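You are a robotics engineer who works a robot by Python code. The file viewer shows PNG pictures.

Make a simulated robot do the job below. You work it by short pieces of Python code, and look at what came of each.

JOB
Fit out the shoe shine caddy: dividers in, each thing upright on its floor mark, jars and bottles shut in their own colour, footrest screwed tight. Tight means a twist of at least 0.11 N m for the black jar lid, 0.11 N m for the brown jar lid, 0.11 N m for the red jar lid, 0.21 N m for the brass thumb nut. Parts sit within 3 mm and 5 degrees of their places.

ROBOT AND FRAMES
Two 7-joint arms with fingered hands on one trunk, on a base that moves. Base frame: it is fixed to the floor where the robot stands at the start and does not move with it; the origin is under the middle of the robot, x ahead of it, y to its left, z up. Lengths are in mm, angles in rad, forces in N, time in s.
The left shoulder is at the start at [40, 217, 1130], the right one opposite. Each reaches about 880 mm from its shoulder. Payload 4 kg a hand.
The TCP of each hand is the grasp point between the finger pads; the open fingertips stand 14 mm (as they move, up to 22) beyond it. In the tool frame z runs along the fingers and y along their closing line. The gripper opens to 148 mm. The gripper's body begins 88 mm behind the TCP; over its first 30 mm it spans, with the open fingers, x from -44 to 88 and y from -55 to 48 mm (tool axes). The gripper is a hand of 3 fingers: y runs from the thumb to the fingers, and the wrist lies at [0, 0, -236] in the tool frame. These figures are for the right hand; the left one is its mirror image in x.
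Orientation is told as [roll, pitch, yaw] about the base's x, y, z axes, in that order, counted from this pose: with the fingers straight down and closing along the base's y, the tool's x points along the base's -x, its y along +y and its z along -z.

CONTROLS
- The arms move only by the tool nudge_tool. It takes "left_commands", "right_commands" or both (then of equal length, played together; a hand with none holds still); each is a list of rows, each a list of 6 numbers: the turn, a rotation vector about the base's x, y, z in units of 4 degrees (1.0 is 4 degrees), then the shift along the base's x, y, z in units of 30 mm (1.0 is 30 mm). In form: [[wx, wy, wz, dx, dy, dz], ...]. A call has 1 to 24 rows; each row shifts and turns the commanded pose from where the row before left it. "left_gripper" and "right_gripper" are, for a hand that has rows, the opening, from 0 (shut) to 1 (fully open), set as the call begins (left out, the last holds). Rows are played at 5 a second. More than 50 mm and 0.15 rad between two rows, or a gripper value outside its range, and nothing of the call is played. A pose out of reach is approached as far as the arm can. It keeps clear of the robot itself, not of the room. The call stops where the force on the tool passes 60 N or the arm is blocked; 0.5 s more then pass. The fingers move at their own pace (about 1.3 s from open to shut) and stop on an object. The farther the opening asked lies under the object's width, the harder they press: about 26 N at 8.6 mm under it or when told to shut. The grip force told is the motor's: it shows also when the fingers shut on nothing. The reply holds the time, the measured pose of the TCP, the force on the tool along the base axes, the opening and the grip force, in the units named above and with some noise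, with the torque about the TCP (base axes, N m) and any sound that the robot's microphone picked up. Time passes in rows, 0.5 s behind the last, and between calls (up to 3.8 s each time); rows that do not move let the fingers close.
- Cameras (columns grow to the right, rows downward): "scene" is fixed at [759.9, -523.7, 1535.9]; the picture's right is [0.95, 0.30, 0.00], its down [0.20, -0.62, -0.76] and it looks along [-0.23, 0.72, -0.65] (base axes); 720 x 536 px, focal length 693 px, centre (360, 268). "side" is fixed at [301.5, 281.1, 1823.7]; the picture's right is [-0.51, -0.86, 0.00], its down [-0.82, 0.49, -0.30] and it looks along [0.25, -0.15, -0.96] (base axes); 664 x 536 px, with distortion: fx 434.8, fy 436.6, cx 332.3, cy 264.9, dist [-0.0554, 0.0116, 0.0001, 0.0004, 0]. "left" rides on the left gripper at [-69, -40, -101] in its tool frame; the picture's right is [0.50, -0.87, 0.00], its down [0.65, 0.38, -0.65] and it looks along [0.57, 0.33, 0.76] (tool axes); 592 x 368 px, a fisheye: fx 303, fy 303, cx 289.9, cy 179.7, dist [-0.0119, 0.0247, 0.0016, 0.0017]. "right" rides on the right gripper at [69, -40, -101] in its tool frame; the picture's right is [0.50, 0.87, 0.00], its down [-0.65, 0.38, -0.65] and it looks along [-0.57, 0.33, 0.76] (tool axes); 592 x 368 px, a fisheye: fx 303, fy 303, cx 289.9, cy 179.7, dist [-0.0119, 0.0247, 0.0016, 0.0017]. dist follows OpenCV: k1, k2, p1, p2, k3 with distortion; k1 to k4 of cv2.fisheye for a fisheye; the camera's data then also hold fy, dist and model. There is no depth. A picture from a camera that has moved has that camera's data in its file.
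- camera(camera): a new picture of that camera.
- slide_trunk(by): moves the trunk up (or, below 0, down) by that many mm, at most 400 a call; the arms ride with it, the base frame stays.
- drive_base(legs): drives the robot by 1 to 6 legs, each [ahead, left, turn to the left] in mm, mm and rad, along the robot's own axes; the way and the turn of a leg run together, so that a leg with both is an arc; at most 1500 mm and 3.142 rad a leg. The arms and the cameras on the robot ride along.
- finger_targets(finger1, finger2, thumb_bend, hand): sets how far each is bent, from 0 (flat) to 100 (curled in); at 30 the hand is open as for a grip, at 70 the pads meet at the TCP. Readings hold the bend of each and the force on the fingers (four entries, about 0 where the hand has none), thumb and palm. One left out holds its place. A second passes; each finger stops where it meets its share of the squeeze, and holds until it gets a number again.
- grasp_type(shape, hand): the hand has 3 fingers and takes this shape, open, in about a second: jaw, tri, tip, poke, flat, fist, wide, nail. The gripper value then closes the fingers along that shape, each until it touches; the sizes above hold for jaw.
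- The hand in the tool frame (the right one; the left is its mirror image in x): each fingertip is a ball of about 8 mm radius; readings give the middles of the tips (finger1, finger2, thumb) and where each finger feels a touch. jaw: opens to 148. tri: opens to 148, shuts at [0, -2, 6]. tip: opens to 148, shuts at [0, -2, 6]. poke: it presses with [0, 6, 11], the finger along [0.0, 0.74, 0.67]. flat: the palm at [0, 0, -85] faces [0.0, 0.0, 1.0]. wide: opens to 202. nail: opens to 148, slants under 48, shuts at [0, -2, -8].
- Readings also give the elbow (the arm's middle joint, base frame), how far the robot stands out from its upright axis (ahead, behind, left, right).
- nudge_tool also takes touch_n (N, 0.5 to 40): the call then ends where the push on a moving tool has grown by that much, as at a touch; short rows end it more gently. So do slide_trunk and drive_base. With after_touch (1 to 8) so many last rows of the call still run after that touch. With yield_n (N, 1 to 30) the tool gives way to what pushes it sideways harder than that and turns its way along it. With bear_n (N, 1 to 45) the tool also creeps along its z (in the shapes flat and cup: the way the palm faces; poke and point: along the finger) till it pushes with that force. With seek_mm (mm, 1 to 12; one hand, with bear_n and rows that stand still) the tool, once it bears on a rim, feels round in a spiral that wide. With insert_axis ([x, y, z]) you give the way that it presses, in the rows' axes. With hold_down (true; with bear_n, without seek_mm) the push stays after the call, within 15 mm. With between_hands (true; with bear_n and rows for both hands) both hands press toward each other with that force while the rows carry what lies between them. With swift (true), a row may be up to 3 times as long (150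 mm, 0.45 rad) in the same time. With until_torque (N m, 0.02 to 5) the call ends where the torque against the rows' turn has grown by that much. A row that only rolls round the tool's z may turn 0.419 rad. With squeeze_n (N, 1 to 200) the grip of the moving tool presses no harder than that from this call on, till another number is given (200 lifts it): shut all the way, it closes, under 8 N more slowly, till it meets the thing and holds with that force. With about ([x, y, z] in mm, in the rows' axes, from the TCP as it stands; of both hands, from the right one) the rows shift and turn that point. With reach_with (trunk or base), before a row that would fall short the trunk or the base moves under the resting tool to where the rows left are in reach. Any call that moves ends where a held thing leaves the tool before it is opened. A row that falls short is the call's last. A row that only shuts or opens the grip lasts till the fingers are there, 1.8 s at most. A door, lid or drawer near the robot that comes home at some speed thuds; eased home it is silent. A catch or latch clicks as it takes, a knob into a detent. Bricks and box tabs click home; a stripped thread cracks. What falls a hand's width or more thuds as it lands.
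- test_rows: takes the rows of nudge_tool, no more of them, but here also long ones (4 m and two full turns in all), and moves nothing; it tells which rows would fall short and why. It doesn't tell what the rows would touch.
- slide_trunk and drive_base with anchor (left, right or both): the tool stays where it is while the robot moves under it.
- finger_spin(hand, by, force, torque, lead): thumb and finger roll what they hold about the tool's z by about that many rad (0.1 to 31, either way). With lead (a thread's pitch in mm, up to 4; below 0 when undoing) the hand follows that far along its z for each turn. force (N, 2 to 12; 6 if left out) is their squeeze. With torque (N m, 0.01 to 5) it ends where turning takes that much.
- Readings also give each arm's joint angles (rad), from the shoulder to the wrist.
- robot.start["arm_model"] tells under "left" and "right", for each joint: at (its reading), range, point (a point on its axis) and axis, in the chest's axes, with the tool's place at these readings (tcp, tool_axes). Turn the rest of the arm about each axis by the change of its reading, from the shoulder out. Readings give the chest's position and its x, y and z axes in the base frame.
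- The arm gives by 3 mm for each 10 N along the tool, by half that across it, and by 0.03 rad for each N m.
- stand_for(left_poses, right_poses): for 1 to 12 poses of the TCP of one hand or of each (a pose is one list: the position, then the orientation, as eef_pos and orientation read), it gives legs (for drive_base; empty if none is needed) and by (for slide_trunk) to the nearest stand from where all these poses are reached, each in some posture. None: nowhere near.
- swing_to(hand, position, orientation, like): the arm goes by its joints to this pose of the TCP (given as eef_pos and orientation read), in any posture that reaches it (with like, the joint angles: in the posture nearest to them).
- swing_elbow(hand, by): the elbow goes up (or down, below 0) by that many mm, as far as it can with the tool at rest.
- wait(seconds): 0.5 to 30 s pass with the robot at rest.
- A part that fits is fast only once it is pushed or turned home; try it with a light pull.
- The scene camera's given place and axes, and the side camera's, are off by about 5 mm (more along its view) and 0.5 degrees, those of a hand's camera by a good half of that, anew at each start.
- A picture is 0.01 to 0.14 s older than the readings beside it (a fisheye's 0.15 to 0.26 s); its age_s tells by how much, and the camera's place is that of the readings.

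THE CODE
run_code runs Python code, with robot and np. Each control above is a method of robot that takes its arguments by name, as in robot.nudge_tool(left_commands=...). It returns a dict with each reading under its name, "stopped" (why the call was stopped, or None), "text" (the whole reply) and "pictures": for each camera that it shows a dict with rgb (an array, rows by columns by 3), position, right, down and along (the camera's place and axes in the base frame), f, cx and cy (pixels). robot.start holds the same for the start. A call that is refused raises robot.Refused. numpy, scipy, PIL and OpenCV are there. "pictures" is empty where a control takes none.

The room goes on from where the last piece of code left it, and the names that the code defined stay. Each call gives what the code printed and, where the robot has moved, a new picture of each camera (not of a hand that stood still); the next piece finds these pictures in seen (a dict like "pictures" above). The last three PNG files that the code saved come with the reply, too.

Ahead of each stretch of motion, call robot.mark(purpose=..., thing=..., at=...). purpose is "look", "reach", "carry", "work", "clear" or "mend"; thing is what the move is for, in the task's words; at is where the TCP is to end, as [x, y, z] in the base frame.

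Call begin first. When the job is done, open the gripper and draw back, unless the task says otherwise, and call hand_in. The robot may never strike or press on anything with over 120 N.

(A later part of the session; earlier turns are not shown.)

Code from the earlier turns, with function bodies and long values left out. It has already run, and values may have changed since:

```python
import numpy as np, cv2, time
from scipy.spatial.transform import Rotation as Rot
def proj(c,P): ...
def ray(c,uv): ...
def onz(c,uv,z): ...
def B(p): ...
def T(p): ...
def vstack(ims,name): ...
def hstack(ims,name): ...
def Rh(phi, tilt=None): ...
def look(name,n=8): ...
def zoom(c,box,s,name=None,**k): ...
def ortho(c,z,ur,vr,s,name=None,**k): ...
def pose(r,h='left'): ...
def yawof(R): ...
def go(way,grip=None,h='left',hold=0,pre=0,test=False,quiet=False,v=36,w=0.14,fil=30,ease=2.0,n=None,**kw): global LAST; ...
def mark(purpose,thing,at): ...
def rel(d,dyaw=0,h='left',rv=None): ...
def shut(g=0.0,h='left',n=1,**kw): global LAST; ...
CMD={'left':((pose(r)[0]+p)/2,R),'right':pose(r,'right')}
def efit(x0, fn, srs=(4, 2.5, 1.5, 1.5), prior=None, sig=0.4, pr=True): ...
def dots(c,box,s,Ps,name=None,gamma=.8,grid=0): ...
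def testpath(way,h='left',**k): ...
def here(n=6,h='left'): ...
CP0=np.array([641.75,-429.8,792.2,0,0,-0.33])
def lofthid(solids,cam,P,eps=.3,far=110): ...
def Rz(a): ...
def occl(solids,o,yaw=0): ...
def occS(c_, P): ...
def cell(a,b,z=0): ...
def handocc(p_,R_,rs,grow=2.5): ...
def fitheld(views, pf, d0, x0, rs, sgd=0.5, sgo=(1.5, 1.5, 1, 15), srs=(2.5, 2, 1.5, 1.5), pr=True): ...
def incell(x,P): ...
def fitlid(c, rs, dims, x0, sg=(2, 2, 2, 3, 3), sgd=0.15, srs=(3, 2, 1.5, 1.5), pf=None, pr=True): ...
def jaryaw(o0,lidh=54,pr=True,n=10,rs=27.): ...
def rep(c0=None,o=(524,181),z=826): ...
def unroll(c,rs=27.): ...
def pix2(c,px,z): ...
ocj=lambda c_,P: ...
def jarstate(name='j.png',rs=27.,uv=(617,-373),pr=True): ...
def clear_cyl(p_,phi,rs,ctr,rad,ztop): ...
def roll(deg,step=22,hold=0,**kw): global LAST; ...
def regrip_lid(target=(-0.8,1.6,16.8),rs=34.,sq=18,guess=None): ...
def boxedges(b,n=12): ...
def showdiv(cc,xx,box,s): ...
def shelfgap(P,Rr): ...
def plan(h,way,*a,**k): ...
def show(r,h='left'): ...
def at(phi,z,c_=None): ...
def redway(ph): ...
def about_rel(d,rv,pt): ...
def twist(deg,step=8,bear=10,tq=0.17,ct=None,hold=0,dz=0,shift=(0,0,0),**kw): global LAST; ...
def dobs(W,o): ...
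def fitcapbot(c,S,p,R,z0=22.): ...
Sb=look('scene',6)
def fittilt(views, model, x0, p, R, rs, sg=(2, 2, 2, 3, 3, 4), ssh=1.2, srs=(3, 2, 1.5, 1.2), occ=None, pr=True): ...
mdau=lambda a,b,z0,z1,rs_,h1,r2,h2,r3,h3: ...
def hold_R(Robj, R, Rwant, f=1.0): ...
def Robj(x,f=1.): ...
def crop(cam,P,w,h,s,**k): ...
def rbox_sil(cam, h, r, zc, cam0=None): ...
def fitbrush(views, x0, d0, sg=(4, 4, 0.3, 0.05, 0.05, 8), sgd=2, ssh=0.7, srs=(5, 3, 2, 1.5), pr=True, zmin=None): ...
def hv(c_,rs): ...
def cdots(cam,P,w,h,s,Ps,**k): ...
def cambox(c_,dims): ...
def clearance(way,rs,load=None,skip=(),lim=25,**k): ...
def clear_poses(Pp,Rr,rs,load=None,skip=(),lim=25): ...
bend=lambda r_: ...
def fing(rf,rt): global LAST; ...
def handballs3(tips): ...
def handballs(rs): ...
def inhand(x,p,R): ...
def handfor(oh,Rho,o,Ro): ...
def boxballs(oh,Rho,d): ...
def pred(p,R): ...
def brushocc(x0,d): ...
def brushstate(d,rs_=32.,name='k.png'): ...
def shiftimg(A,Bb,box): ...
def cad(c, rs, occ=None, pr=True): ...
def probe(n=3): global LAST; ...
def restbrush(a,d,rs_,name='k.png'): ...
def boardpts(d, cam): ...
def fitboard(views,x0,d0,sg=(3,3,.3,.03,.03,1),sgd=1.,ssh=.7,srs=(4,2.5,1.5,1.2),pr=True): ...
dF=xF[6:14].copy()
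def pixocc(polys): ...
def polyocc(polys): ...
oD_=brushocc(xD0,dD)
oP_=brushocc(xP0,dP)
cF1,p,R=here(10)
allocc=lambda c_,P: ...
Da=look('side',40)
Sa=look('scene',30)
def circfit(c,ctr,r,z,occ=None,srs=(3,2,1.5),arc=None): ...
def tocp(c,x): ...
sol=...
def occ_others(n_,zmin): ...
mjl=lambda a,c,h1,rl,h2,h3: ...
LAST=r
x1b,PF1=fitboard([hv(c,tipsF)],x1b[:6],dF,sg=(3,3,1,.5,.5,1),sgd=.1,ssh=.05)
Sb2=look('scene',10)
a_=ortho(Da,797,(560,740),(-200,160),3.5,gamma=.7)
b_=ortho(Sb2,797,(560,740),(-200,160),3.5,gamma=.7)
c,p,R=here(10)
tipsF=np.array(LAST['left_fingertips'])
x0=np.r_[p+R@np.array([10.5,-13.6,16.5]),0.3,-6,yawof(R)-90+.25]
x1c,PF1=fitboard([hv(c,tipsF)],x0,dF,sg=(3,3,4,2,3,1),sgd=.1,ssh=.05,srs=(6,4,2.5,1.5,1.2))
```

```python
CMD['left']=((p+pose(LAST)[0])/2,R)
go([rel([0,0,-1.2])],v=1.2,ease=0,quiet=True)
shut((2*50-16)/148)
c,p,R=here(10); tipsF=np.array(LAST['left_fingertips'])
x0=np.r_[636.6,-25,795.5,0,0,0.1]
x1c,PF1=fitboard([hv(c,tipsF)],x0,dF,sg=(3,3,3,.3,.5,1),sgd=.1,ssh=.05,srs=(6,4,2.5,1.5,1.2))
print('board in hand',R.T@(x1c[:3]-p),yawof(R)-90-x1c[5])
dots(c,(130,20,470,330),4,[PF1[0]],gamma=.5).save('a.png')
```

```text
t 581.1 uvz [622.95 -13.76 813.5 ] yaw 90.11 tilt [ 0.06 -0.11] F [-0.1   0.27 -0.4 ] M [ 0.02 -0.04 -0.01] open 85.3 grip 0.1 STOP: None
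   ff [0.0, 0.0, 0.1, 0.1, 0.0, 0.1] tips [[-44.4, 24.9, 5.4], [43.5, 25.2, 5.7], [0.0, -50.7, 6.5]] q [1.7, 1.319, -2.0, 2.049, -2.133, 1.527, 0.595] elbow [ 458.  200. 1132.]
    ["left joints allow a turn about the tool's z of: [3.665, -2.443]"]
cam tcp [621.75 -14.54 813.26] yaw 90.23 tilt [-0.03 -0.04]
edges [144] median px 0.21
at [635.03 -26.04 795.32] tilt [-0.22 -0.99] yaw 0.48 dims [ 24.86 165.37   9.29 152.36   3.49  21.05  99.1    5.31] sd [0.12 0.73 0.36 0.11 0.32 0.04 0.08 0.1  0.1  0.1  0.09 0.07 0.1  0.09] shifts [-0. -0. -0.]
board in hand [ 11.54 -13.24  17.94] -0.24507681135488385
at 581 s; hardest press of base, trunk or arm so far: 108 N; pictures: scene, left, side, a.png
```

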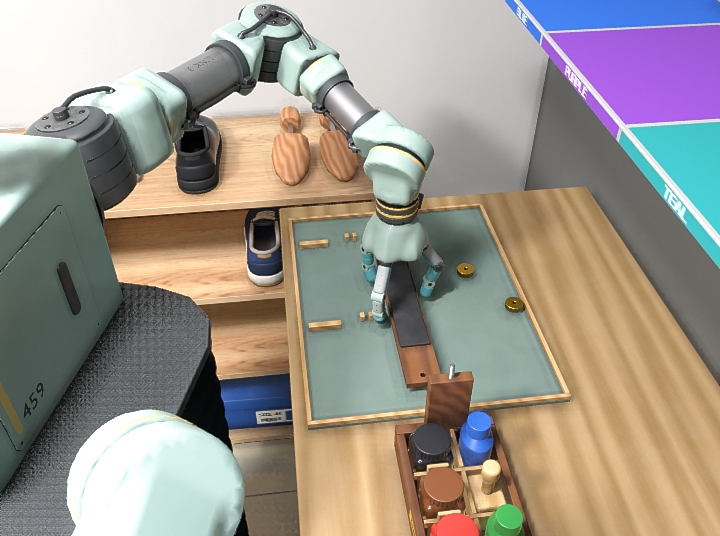

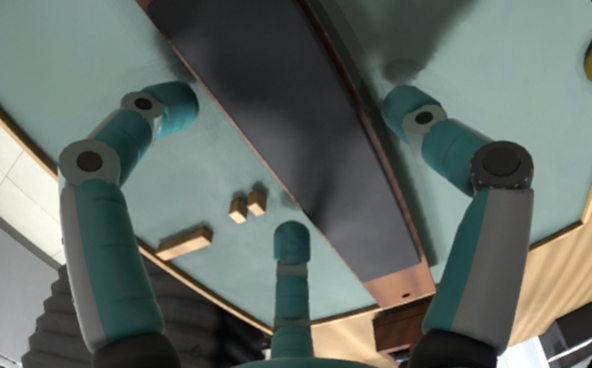

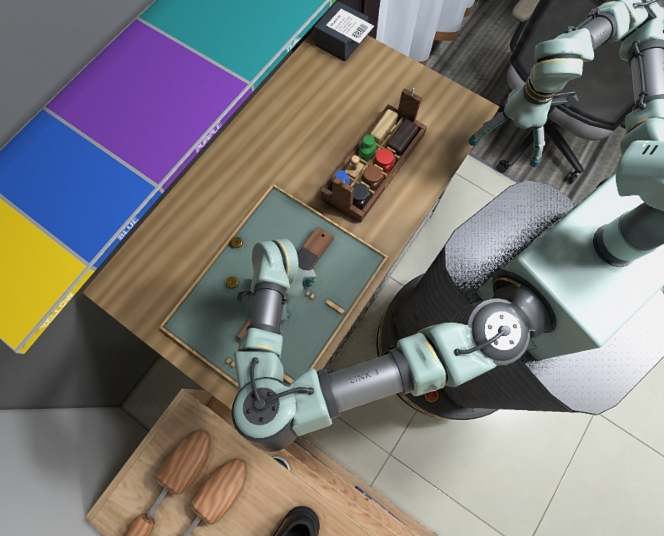

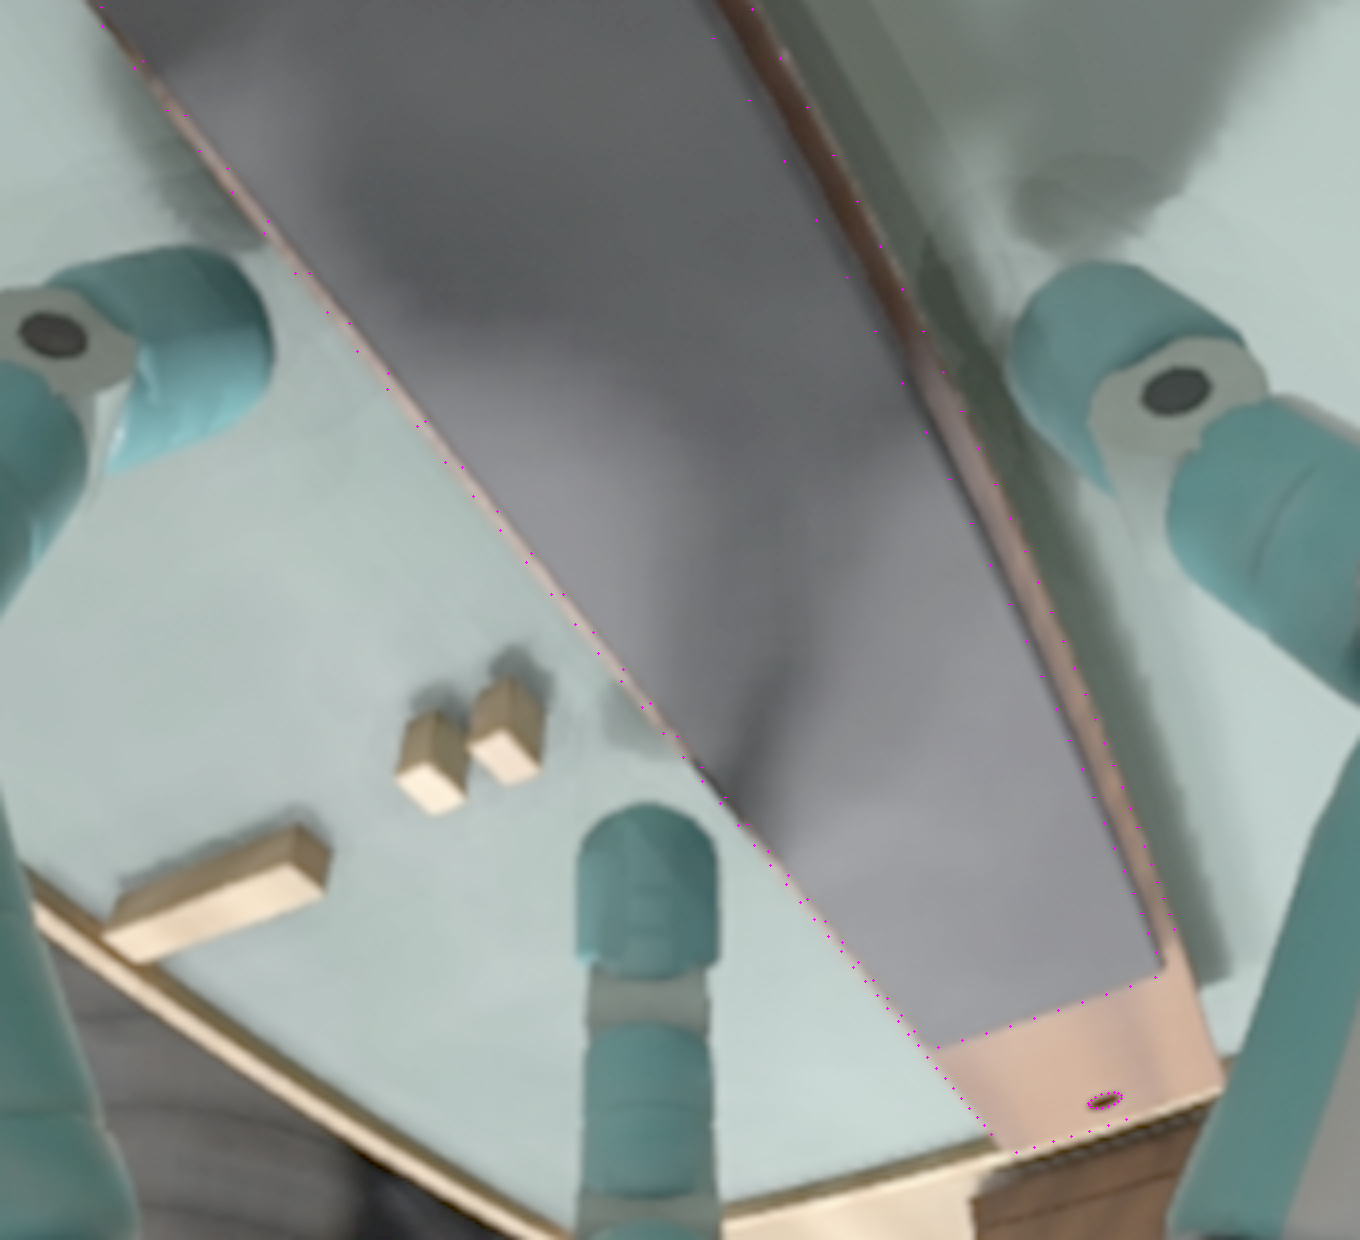

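```python
CMD['left']=((p+pose(LAST)[0])/2,R)
go([rel([0.8,-11,-6.5],.2)],v=6,ease=0,hold=1,quiet=True)
r=robot.finger_targets(finger1=float(bend(39)),finger2=float(bend(39)),thumb_bend=66.,hand='left'); LAST=r; show(r)
F,M=probe(2)
c,p,R=here(10); tipsF=np.array(LAST['left_fingertips'])
x0=x1c[:6].copy(); x0[0]-=2
x1c,PF1=fitboard([hv(c,tipsF)],x0,dF,sg=(4,3,3,.5,2,1),sgd=.1,ssh=.05,srs=(8,6,4,2.5,1.5,1.2))
print('board in hand',R.T@(x1c[:3]-p),yawof(R)-90-x1c[5])
dots(c,(130,20,470,330),4,[PF1[0]],gamma=.5).save('a.png')
```

```text
t 583.4 uvz [623.08 -25.07 807.6 ] yaw 90.11 tilt [ 0.17 -0.11] F [-1.19 -0.66  2.3 ] M [ 0.02 -0.07  0.02] open 54.9 grip 10.3 STOP: None
   ff [5.9, 5.4, 0.0, 0.0, 9.6, 0.1] tips [[-33.9, 19.7, 5.3], [31.9, 19.4, 7.0], [0.2, -41.2, 11.1]] q [1.676, 1.292, -1.995, 2.051, -2.138, 1.503, 0.639] elbow [ 466.  194. 1133.]
    ['left_touch: [[-33.1, 13.3, 7.1], [33.2, 14.5, 7.4], [-0.2, -36.0, 9.8]]']
F [-0.84  0.04  1.83] M [ 0.04 -0.07  0.01]
t 583.9 uvz [623.04 -25.17 807.6 ] yaw 90.11 tilt [ 0.17 -0.06] F [-0.78 -0.96  2.8 ] M [ 0.05 -0.07  0.  ] open 54.9 grip 10.2 STOP: None
   ff [6.0, 5.5, 0.0, 0.0, 9.5, 0.1] tips [[-34.4, 19.7, 7.2], [32.7, 19.8, 5.4], [0.2, -41.2, 11.1]] q [1.676, 1.29, -1.997, 2.049, -2.14, 1.504, 0.639] elbow [ 466.  193. 1130.]
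    ['left_touch: [[-32.8, 14.2, 7.0], [32.8, 13.8, 7.0], [-0.5, -35.5, 9.6]]']
cam tcp [622.19 -24.29 807.43] yaw 90.08 tilt [-0.01 -0.02]
edges [145] median px 0.22
at [633.59 -24.98 795.94] tilt [-0.35 -0.38] yaw 0.24 dims [ 24.91 165.41   9.29 152.32   3.5   21.03  99.11   5.27] sd [0.14 0.75 0.36 0.11 0.42 0.04 0.08 0.1  0.1  0.1  0.09 0.07 0.1  0.09] shifts [0. 0. 0.]
board in hand [  0.71 -11.4   11.49] -0.15649461935247364
at 584 s; hardest press of base, trunk or arm so far: 108 N; pictures: scene, left, side, a.png
```

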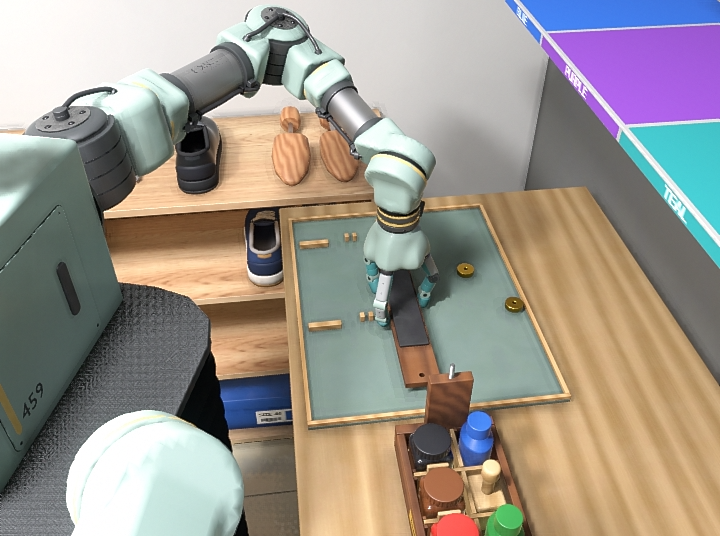

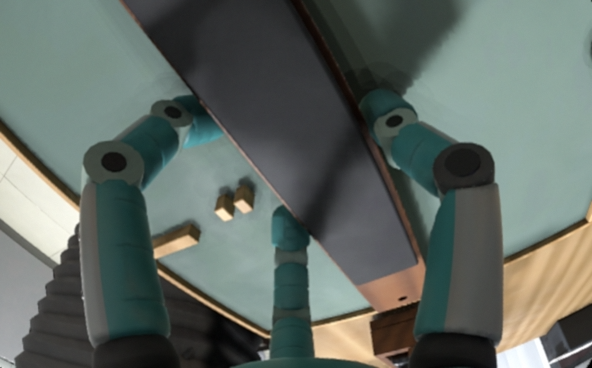

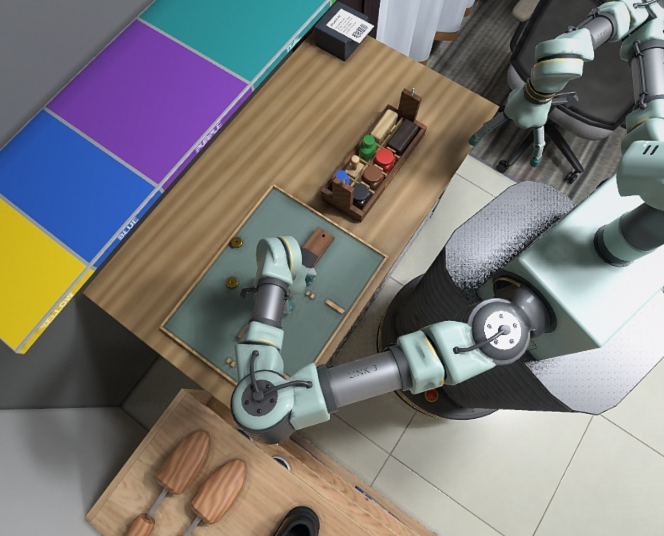

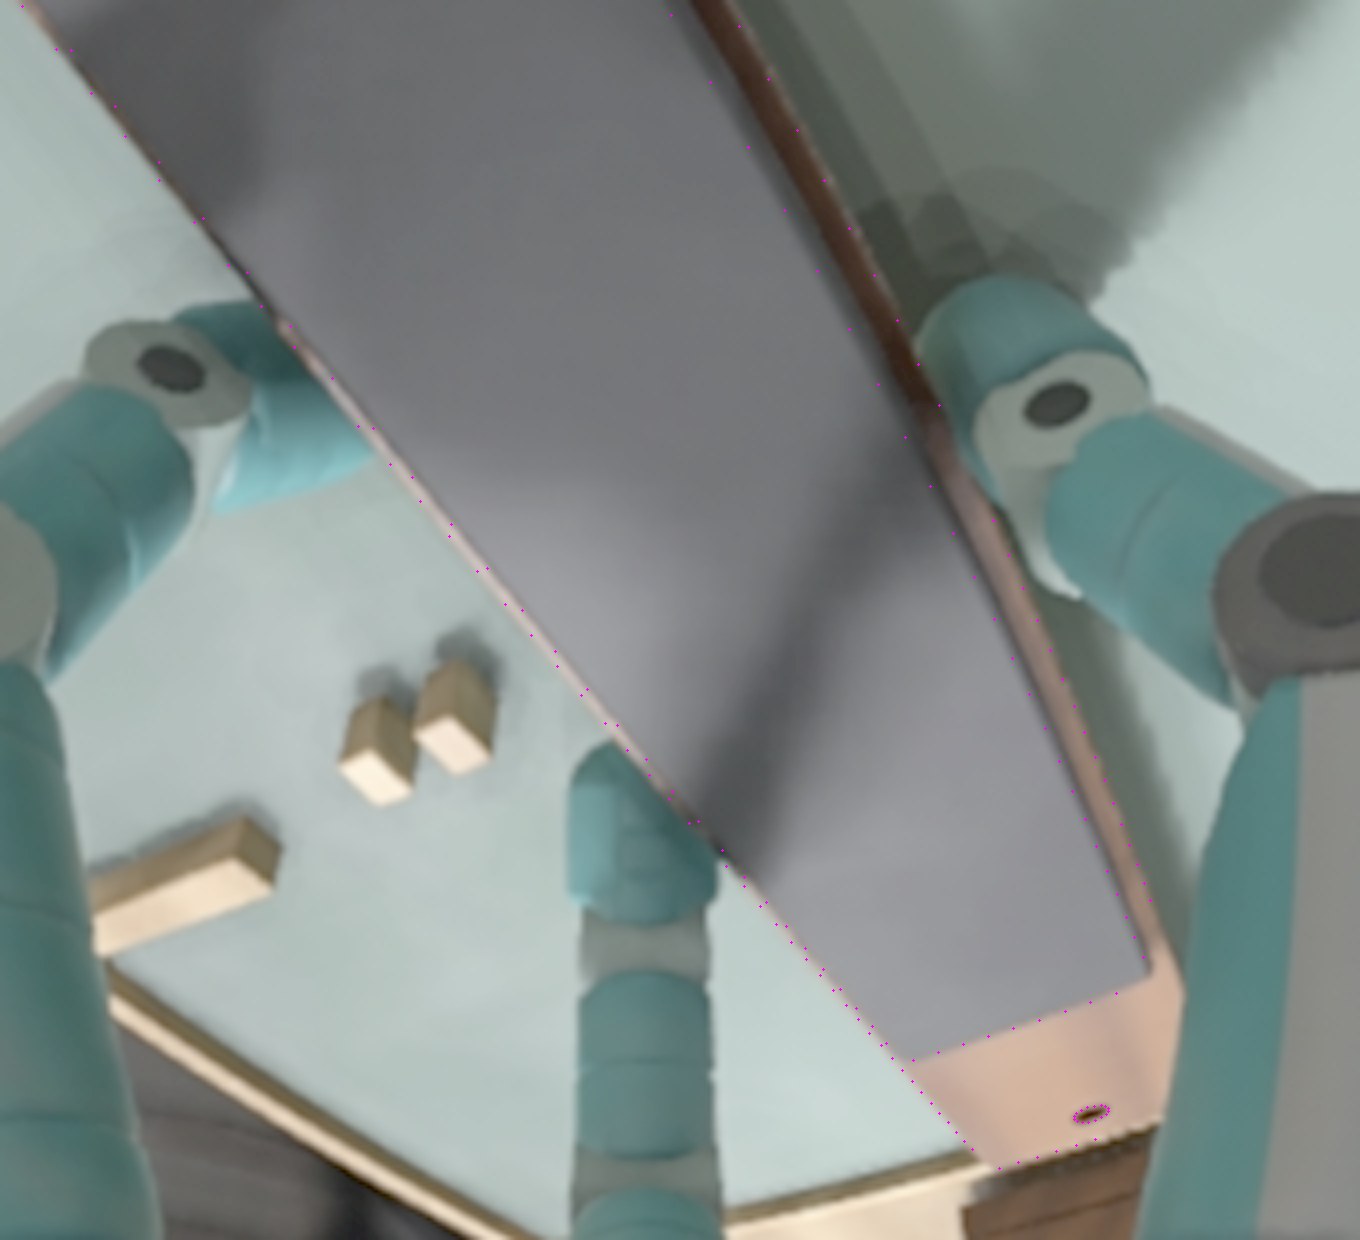

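```python
mark('carry','footrest',[630,-429,923])
CMD['left']=((p+pose(LAST)[0])/2,R)
Rt_=Rh(89.5)
way=[(np.array([622.6,-25,822.]),R),(np.array([625,-40,905.]),Rt_),(np.array([628,-85,966.]),Rt_),(np.array([630,-415,966.]),Rt_),(np.array([630,-429,957.]),Rt_)]
testpath(way)
go([way[0]],v=5,ease=0,quiet=False)
tc=np.array(LAST['left_touch'],float); print(tc)
assert tc[:,2].max()<12 and min(LAST['left_finger forces'][:2])>3
```

```text
5 every row is in reach
t 585.1 uvz [624.74 -25.07 821.6 ] yaw 90.11 tilt [-0.06 -0.11] F [-0.36 -0.05 -1.5 ] M [0.03 0.01 0.04] open 54.9 grip 10.4 STOP: None
   ff [5.5, 4.8, 0.0, 0.0, 10.3, 0.0] tips [[-34.1, 18.4, 7.1], [33.5, 18.4, 6.6], [-0.3, -41.6, 10.5]] q [1.707, 1.297, -1.983, 2.058, -2.129, 1.552, 0.614] elbow [ 464.  193. 1135.]
    ["left joints allow a turn about the tool's z of: [3.665, -2.443]", 'left_touch: [[-34.1, 12.9, 7.2], [33.1, 12.3, 7.1], [-0.5, -36.8, 10.8]]']
[[-34.1  12.9   7.2]
 [ 33.1  12.3   7.1]
 [ -0.5 -36.8  10.8]]
at 585 s; hardest press of base, trunk or arm so far: 108 N; pictures: scene, left, side
```

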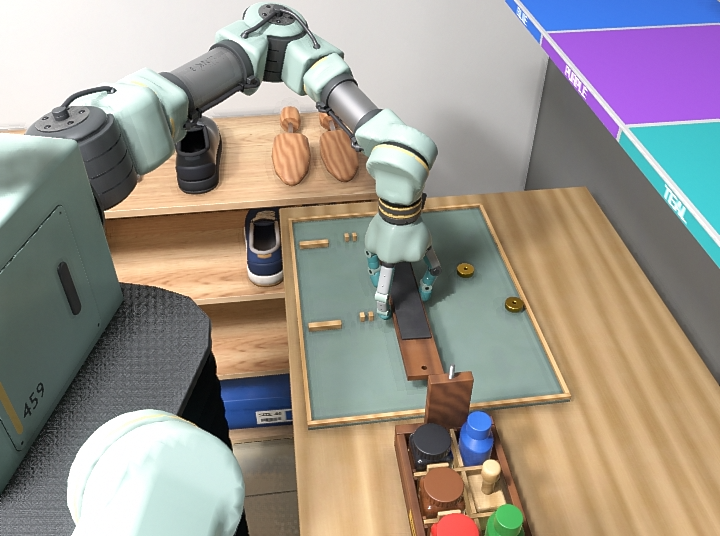

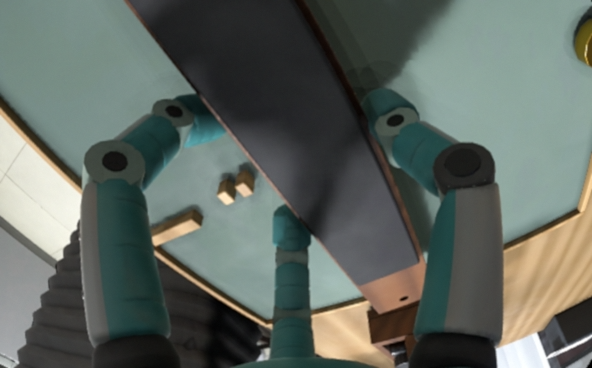

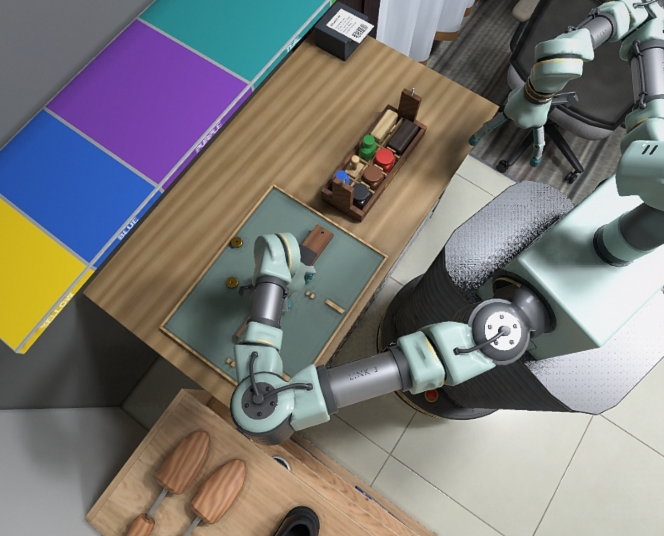

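```python
go(way[1:],v=28,fil=35,hold=6)
c,p,R=here(16); tipsF=np.array(LAST['left_fingertips']); cH1=c
def boardinit(p,R,oh_=(0.7,-11.8,11.5),dy=.16):
    rv=Rot.from_matrix(R@Rh(yawof(R)).T).as_rotvec(degrees=True)
    return np.r_[p+R@np.array(oh_),rv[0]-.3,rv[1]-.4,yawof(R)-90+dy]
xb_,PF1=fitboard([hv(c,tipsF)],boardinit(p,R),dF,sg=(2,2,2,.5,1.5,1),sgd=.05,ssh=.02,srs=(4,2.5,1.5,1.2))
print('board in hand',R.T@(xb_[:3]-p),yawof(R)-90-xb_[5])
def boardocc(xb,g=1.5):
    Rc=Robj(xb); return lambda c_,P: lofthid([{'box':(dF[0]+g,dF[1]+g,-g,dF[2]+g,.1)},{'box':(dF[5]+g,dF[6]+g,0,dF[2]+dF[7]+g,.1)}],Rc.T@(T(c_['position'])-xb[:3]),(P-xb[:3])@Rc)
items_occ=[occl(m_,cell(a_,b_),CP0[5]) for k_,(m_,a_,b_) in sol.items()]+[oD_,oP_]
bo=boardocc(xb_)
x,Pc=cad(c,tipsF,lambda c_,P: bo(c_,P)|np.any([o_(c_,P) for o_ in items_occ],0))
print('board in caddy',incell(x,xb_),xb_[3:6]-x[3:6])
dots(c,(130,0,530,368),3,[PF1[0],Pc],gamma=.55).save('a.png')
Ra=look('right',20); zoom(Ra,(100,140,400,368),4,gamma=.6).save('b.png')
```

```text
t 591.1 uvz [ 632.06 -429.13  957.7 ] yaw 89.65 tilt [0.17 0.11] F [-0.18  0.08 -1.7 ] M [ 0.01  0.02 -0.01] open 54.5 grip 10.3 STOP: None
   ff [5.3, 4.7, 0.0, 0.2, 10.1, 0.1] tips [[-34.1, 18.4, 7.1], [33.5, 18.4, 6.6], [-0.3, -41.6, 10.5]] q [1.799, 0.229, -1.702, 1.518, -1.923, 1.819, 0.993] elbow [ 600. -148. 1208.]
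    ["left joints allow a turn about the tool's z of: [4.014, -2.443]", 'left_touch: [[-33.9, 13.8, 6.9], [33.5, 13.3, 6.1], [0.0, -37.1, 10.5]]']
cam tcp [ 631.58 -430.96  956.73] yaw 89.70 tilt [0.29 0.06]
edges [135] median px 0.17
at [ 644.11 -430.99  944.97] tilt [-0.72  0.67] yaw -0.29 dims [ 24.92 165.38   9.29 152.33   3.52  21.05  99.12   5.24] sd [0.1  0.63 0.23 0.1  0.38 0.04 0.04 0.05 0.05 0.05 0.05 0.04 0.05 0.05] shifts [ 0.  0. -0.]
board in hand [ -0.02 -12.47  11.82] -0.008710595409760769
edges [60] median px 0.18
caddy [ 640.82 -430.65  791.39    0.06    0.37    0.04] sd [0.16 0.33 0.72 0.17 0.17 0.1 ]
board in caddy [  2.31  -0.17 153.6 ] [-0.78  0.3  -0.34]
at 591 s; hardest press of base, trunk or arm so far: 108 N; pictures: scene, left, side, a.png, b.png
```

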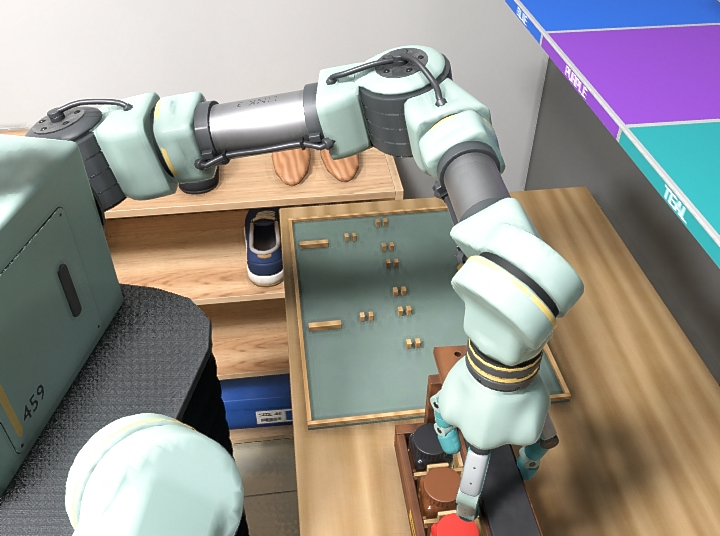

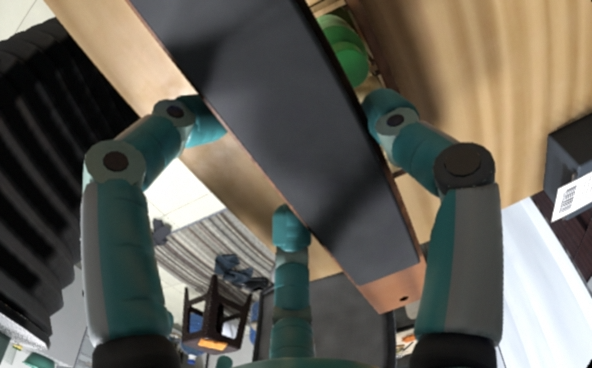

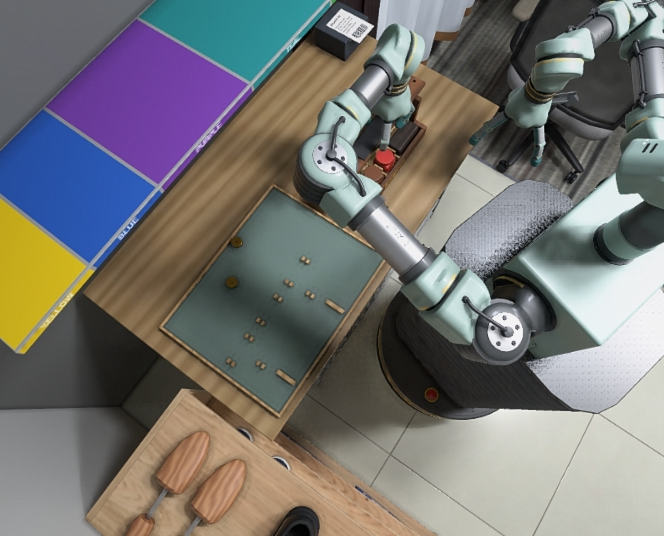

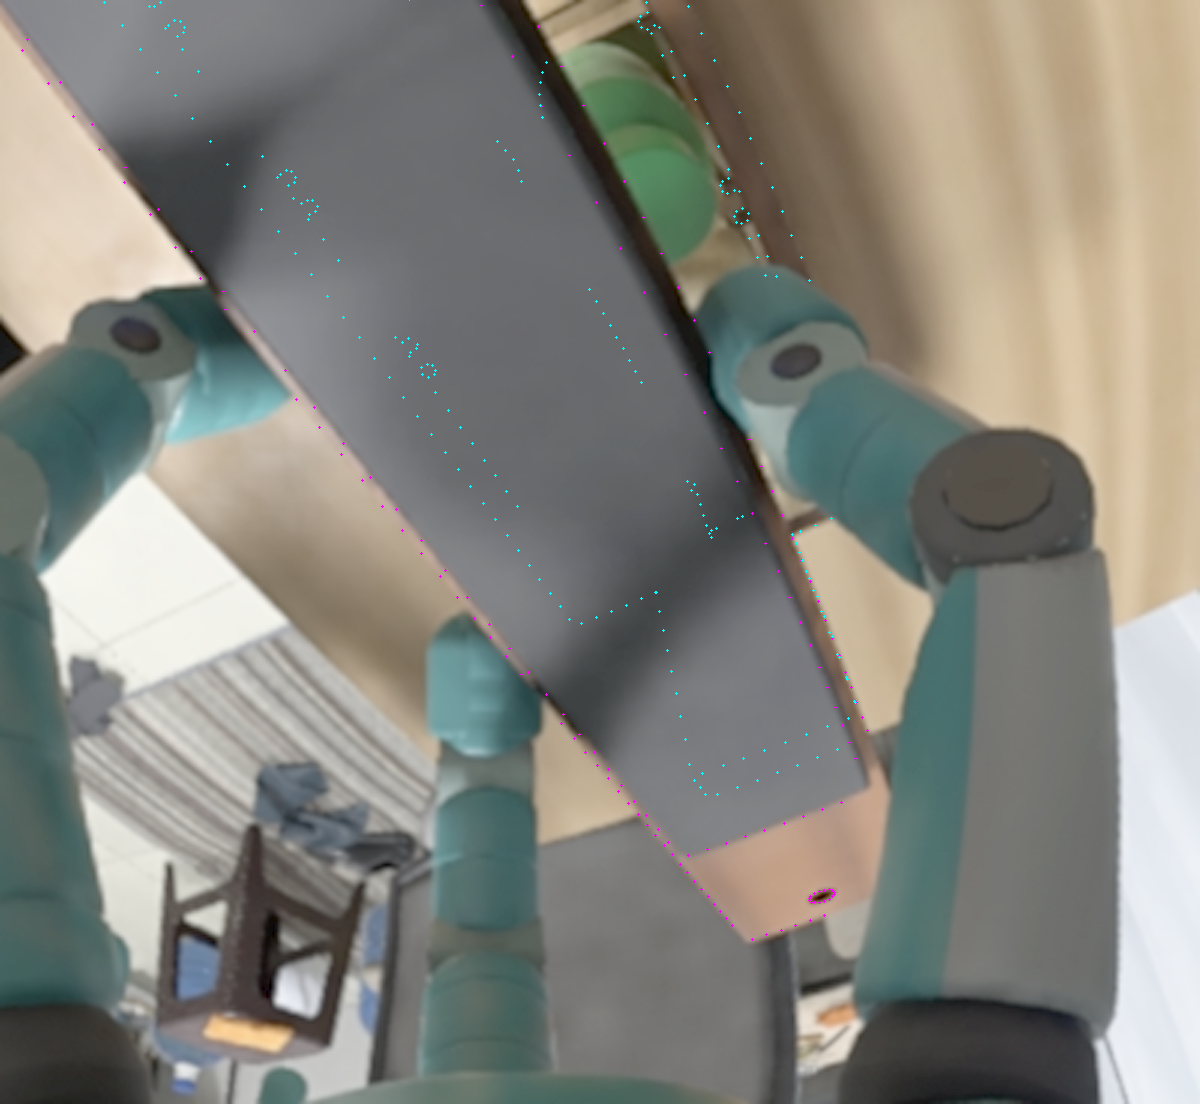

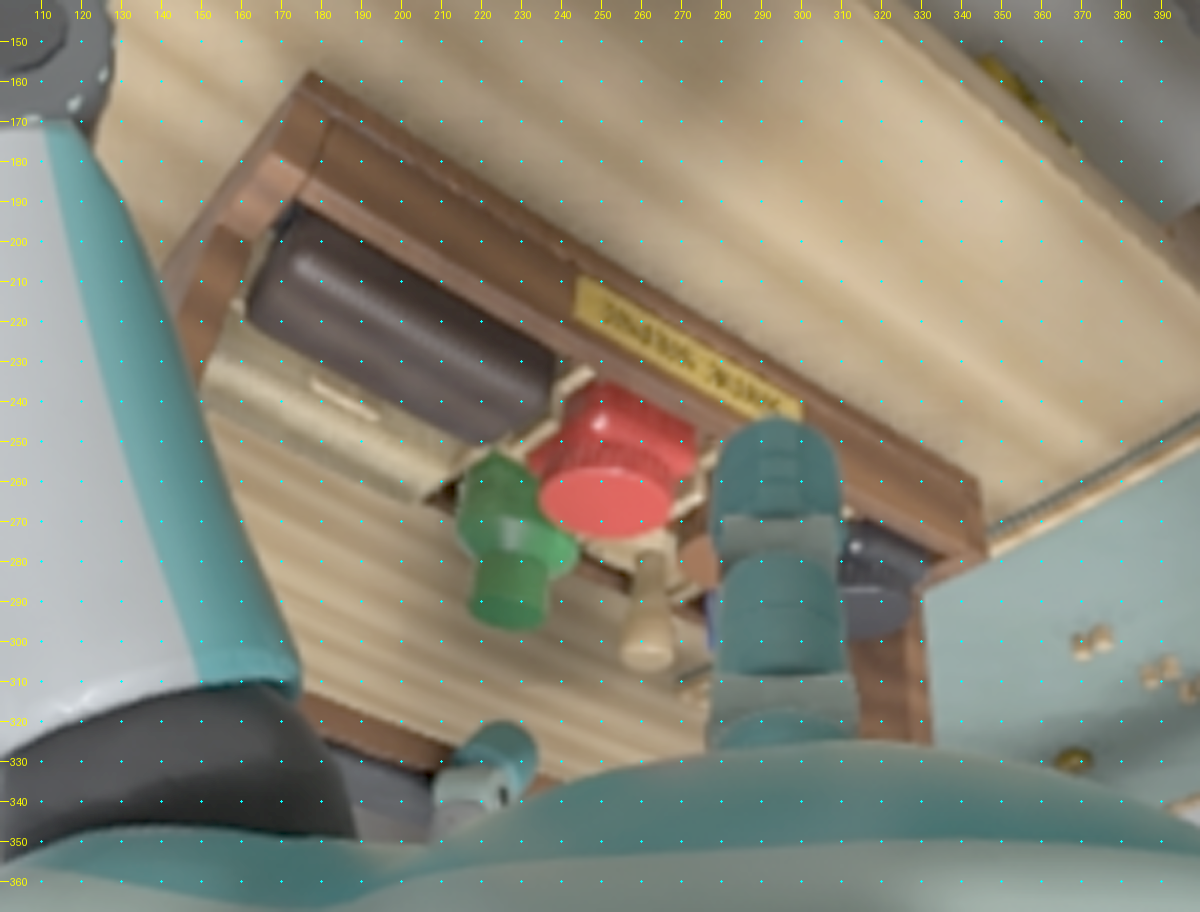

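```python
Sh=look('scene',40); Dh=look('side',60)
hstack([zoom(Sa,(415,335,485,405),9,gamma=.7),zoom(Sh,(415,335,485,405),9,gamma=.7)],'a.png')
hstack([zoom(Da,(390,70,435,115),14,gamma=.6),zoom(Dh,(390,70,435,115),14,gamma=.6)],'b.png')
```

```text
at 591 s; hardest press of base, trunk or arm so far: 108 N; pictures: a.png, b.png
```

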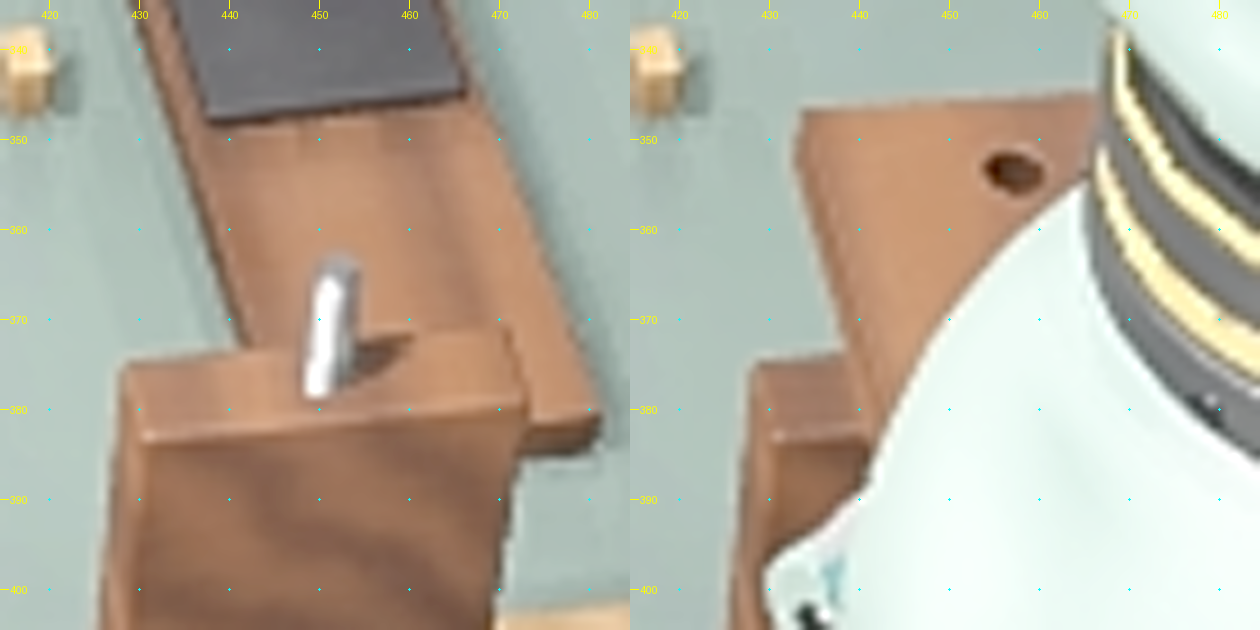

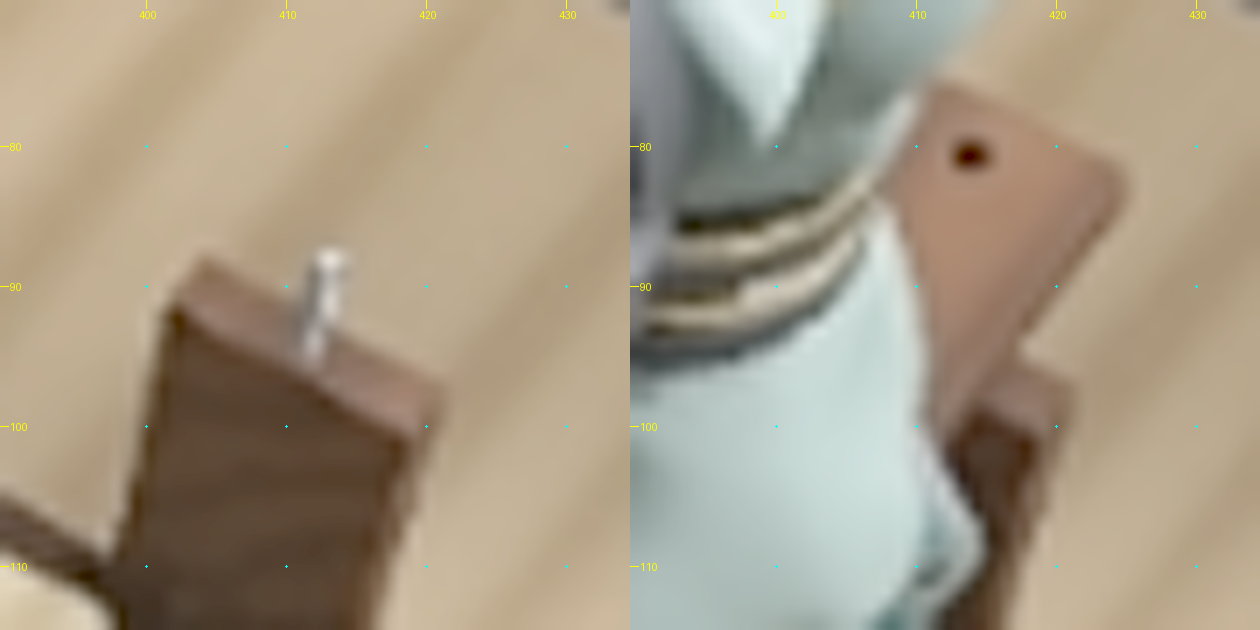

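```python
def darkcen(c,uv,rad=5):
    im=c['rgb'].astype(float).mean(2)**2.2; u0,v0=uv
    for it in range(4):
        U,V_=np.meshgrid(np.arange(int(u0)-rad-2,int(u0)+rad+4),np.arange(int(v0)-rad-2,int(v0)+rad+4)); I=im[V_,U]; rr=np.hypot(U-u0,V_-v0)
        bg=np.median(I[(rr>rad-1)&(rr<=rad+.5)]); w=np.clip(bg*.85-I,0,None)*(rr<=rad); u0,v0=(w*U).sum()/w.sum(),(w*V_).sum()/w.sum()
    return np.array([u0,v0])
def atz(c,uv,z):
    o=T(c['position']); d=T(np.array(ray(c,np.array(uv,float))).reshape(-1)[-3:]); return o+d*(z-o[2])/d[2]
def postfit(c,sgn,occ=None,srs=(2,1.5,1.2)):
    X0=np.array([0,0,25.46,6.76])
    def f(x,vis):
        P=[];Dv=[]
        for s in (-1,1):
            for t in np.linspace(-.9,.9,24):
                if abs(t)>.3: P.append([t*x[2],s*x[3],0]); Dv.append([1,0,0])
            for t in np.linspace(-.6,.6,6): P.append([s*x[2],t*x[3],0]); Dv.append([0,1,0])
        P=cell(x[0],sgn*152.6+x[1],119.18)+np.array(P)@Rz(CP0[5]).T; return [(c,P,np.array(Dv,float)@Rz(CP0[5]).T,np.ones(len(P),bool))]
    x,sd=efit(X0,f,srs=srs,prior=lambda x:(x-X0)/np.array([3,3,1,1]),pr=False); return x,sd,f(x,True)[0][1]
pl,sdl,Pl_=postfit(Sa,1); pr2,sdr,Pr_=postfit(Da,-1,srs=(1.2,1.))
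print(pl,sdl,pr2,sdr)
def studpts(a,b,r=3,h=24):
    th=np.linspace(0,2*np.pi,20,endpoint=False); return np.vstack([cell(a,b,119.18+z_)+r*np.c_[np.cos(th),np.sin(th),0*th] for z_ in (0,h)])
hstack([dots(Sa,(425,355,480,390),16,[Pl_,studpts(pl[0],152.6+pl[1])],gamma=.9),dots(Da,(395,80,430,108),20,[Pr_,studpts(pr2[0],-152.6+pr2[1])],gamma=.7)],'a.png')
```

```text
[ 0.02  1.08 26.77  6.83] [0.21 0.13 0.21 0.13] [-1.47  0.3  27.06  6.56] [0.35 0.23 0.33 0.22]
at 591 s; hardest press of base, trunk or arm so far: 108 N; pictures: a.png
```

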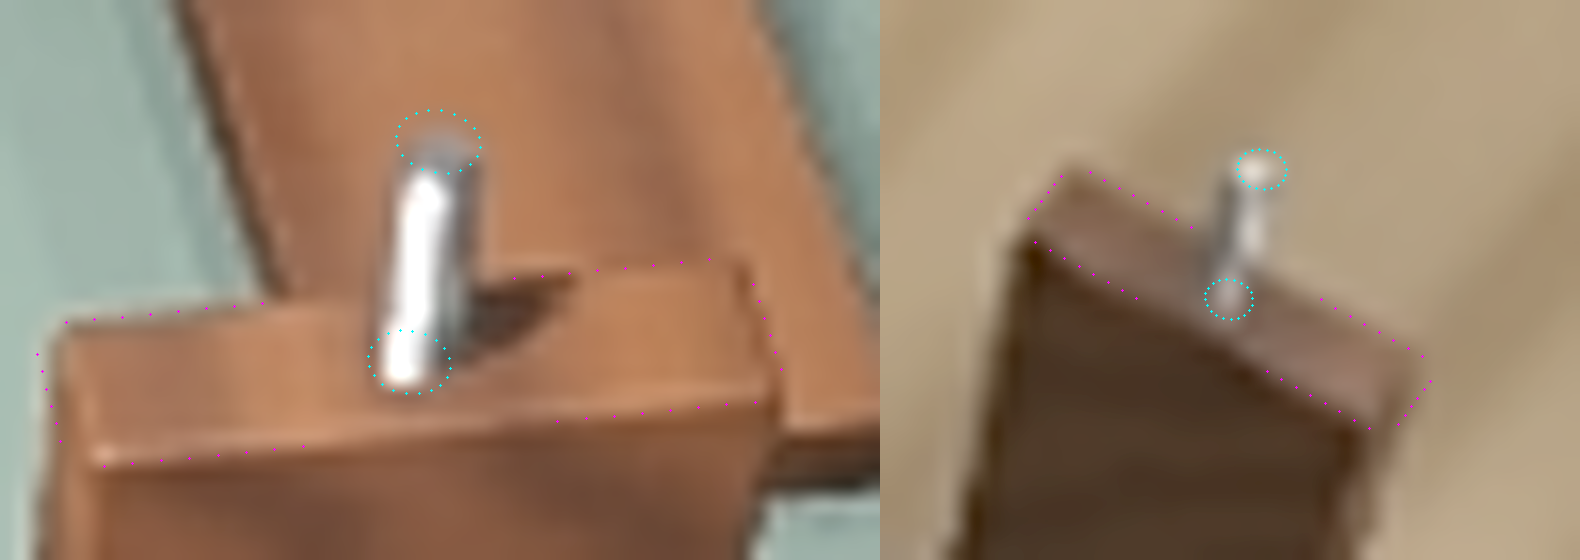

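```python
SL=np.array([0.3,153.4]); SR=np.array([-0.6,-152.3])
def holes(Sh,Dh,xb,uvL=None,uvR=None,pr=True):
    Rc=Robj(xb+np.array([0,0,0,.25,0,0])); hl=xb[:3]+Rc@[0,152.35,9.3]+[0,0,.7]; hr=xb[:3]+Rc@[0,-152.35,9.3]+[0,0,.7]
    uL=darkcen(Sh,proj(Sh,B(hl[None]))[0] if uvL is None else uvL,5); uR=darkcen(Dh,proj(Dh,B(hr[None]))[0] if uvR is None else uvR,3)
    eL=incell(np.array(CP0),T(onz(Sh,uL,hl[2])))[:2]-SL; eR=incell(np.array(CP0),T(onz(Dh,uR,hr[2])))[:2]-SR
    if pr: print('px',uL,uR,'z top',hl[2],hr[2],'\nleft hole - stud',eL,' right',eR,'\nhand camera says',incell(np.array(CP0),hl)[:2]-[0,152.35],incell(np.array(CP0),hr)[:2]+[0,152.35])
    return eL,eR,hl,hr,uL,uR
eL,eR,hl,hr,uL,uR=holes(Sh,Dh,xb_,(457,353.5),(413.8,80.7))
x0=xb_[:6].copy()
def handfix(c_,P):  # hand and arm as seen by a fixed camera
    return handocc(p,R,tipsF,grow=3)(c_,P)
mS=polyocc([[(440,392),(449,369),(464,354),(465,300),(600,300),(600,480),(545,480),(520,470),(490,470),(487,525),(455,525),(455,470),(425,440),(425,392)]])
mD=polyocc([[(411,74),(407,83),(411,90),(412,101),(416,108),(412,116),(400,125),(393,150),(375,160),(375,200),(300,240),(280,150),(380,20),(430,30)]])
xj,PJ=fitboard([(Sh,mS),(Dh,mD),hv(cH1,tipsF)],x0,dF,sg=(3,3,3,1,1.5,1),sgd=.05,ssh=[.3,.3,1.5],srs=(3,2,1.5,1.2))
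hstack([dots(Sh,(415,335,560,536),4,[PJ[0]],gamma=.7),dots(Dh,(350,65,440,190),6,[PJ[1]],gamma=.6)],'a.png')
holes(Sh,Dh,xj-np.r_[0,0,.7,.25,np.zeros(len(xj)-4)] [:len(xj)] if False else xj[:6]-np.array([0,0,.7,.25,0,0]),uL,uR);
```

```text
Traceback (most recent call last):
  File "code283", line 8, in <module>
    eL,eR,hl,hr,uL,uR=holes(Sh,Dh,xb_,(457,353.5),(413.8,80.7))
                      ~~~~~^^^^^^^^^^^^^^^^^^^^^^^^^^^^^^^^^^^^
  File "code283", line 3, in holes
    Rc=Robj(xb+np.array([0,0,0,.25,0,0])); hl=xb[:3]+Rc@[0,152.35,9.3]+[0,0,.7]; hr=xb[:3]+Rc@[0,-152.35,9.3]+[0,0,.7]
            ~~^~~~~~~~~~~~~~~~~~~~~~~~~~
ValueError: operands could not be broadcast together with shapes (17,) (6,)
at 591 s; hardest press of base, trunk or arm so far: 108 N; pictures: none, as the robot has not moved
```

```python
eL,eR,hl,hr,uL,uR=holes(Sh,Dh,xb_[:6],(457,353.5),(413.8,80.7))
x0=xb_[:6].copy()
mS=polyocc([[(440,392),(449,369),(464,354),(465,300),(600,300),(600,480),(545,480),(520,470),(490,470),(487,525),(455,525),(455,470),(425,440),(425,392)]])
mD=polyocc([[(411,74),(407,83),(411,90),(412,101),(416,108),(412,116),(400,125),(393,150),(375,160),(375,200),(300,240),(280,150),(380,20),(430,30)]])
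xj,PJ=fitboard([(Sh,mS),(Dh,mD),hv(cH1,tipsF)],x0,dF,sg=(3,3,3,1,1.5,1),sgd=.05,ssh=[.3,.3,1.5],srs=(3,2,1.5,1.2))
hstack([dots(Sh,(415,335,560,536),4,[PJ[0]],gamma=.7),dots(Dh,(350,65,440,190),6,[PJ[1]],gamma=.6)],'a.png')
holes(Sh,Dh,xj[:6]-np.array([0,0,.7,.25,0,0]),uL,uR);
```

```text
px [457.1  353.78] [413.84  80.57] z top 953.7243850537773 956.2176288432053 
left hole - stud [ 3.43 -2.16]  right [ 4.03 -2.21] 
hand camera says [ 2.37 -1.11] [ 2.57 -1.1 ]
edges [47, 36, 135] median px 0.19
at [ 644.79 -431.07  946.03] tilt [-0.58  1.07] yaw -0.37 dims [ 24.89 165.38   9.29 152.34   3.5   21.06  99.12   5.24] sd [0.29 0.36 0.38 0.07 0.34 0.03 0.04 0.05 0.05 0.05 0.05 0.04 0.05 0.05] shifts [ 0.3  0.   0.1 -0.2 -0.  -0.  -0.7 -0.4 -1. ]
px [457.1  353.78] [413.84  80.57] z top 953.7536486295515 956.8921866528535 
left hole - stud [ 3.42 -2.18]  right [ 3.83 -1.65] 
hand camera says [ 3.3  -1.17] [ 3.14 -1.15]
at 591 s; hardest press of base, trunk or arm so far: 108 N; pictures: a.png
```

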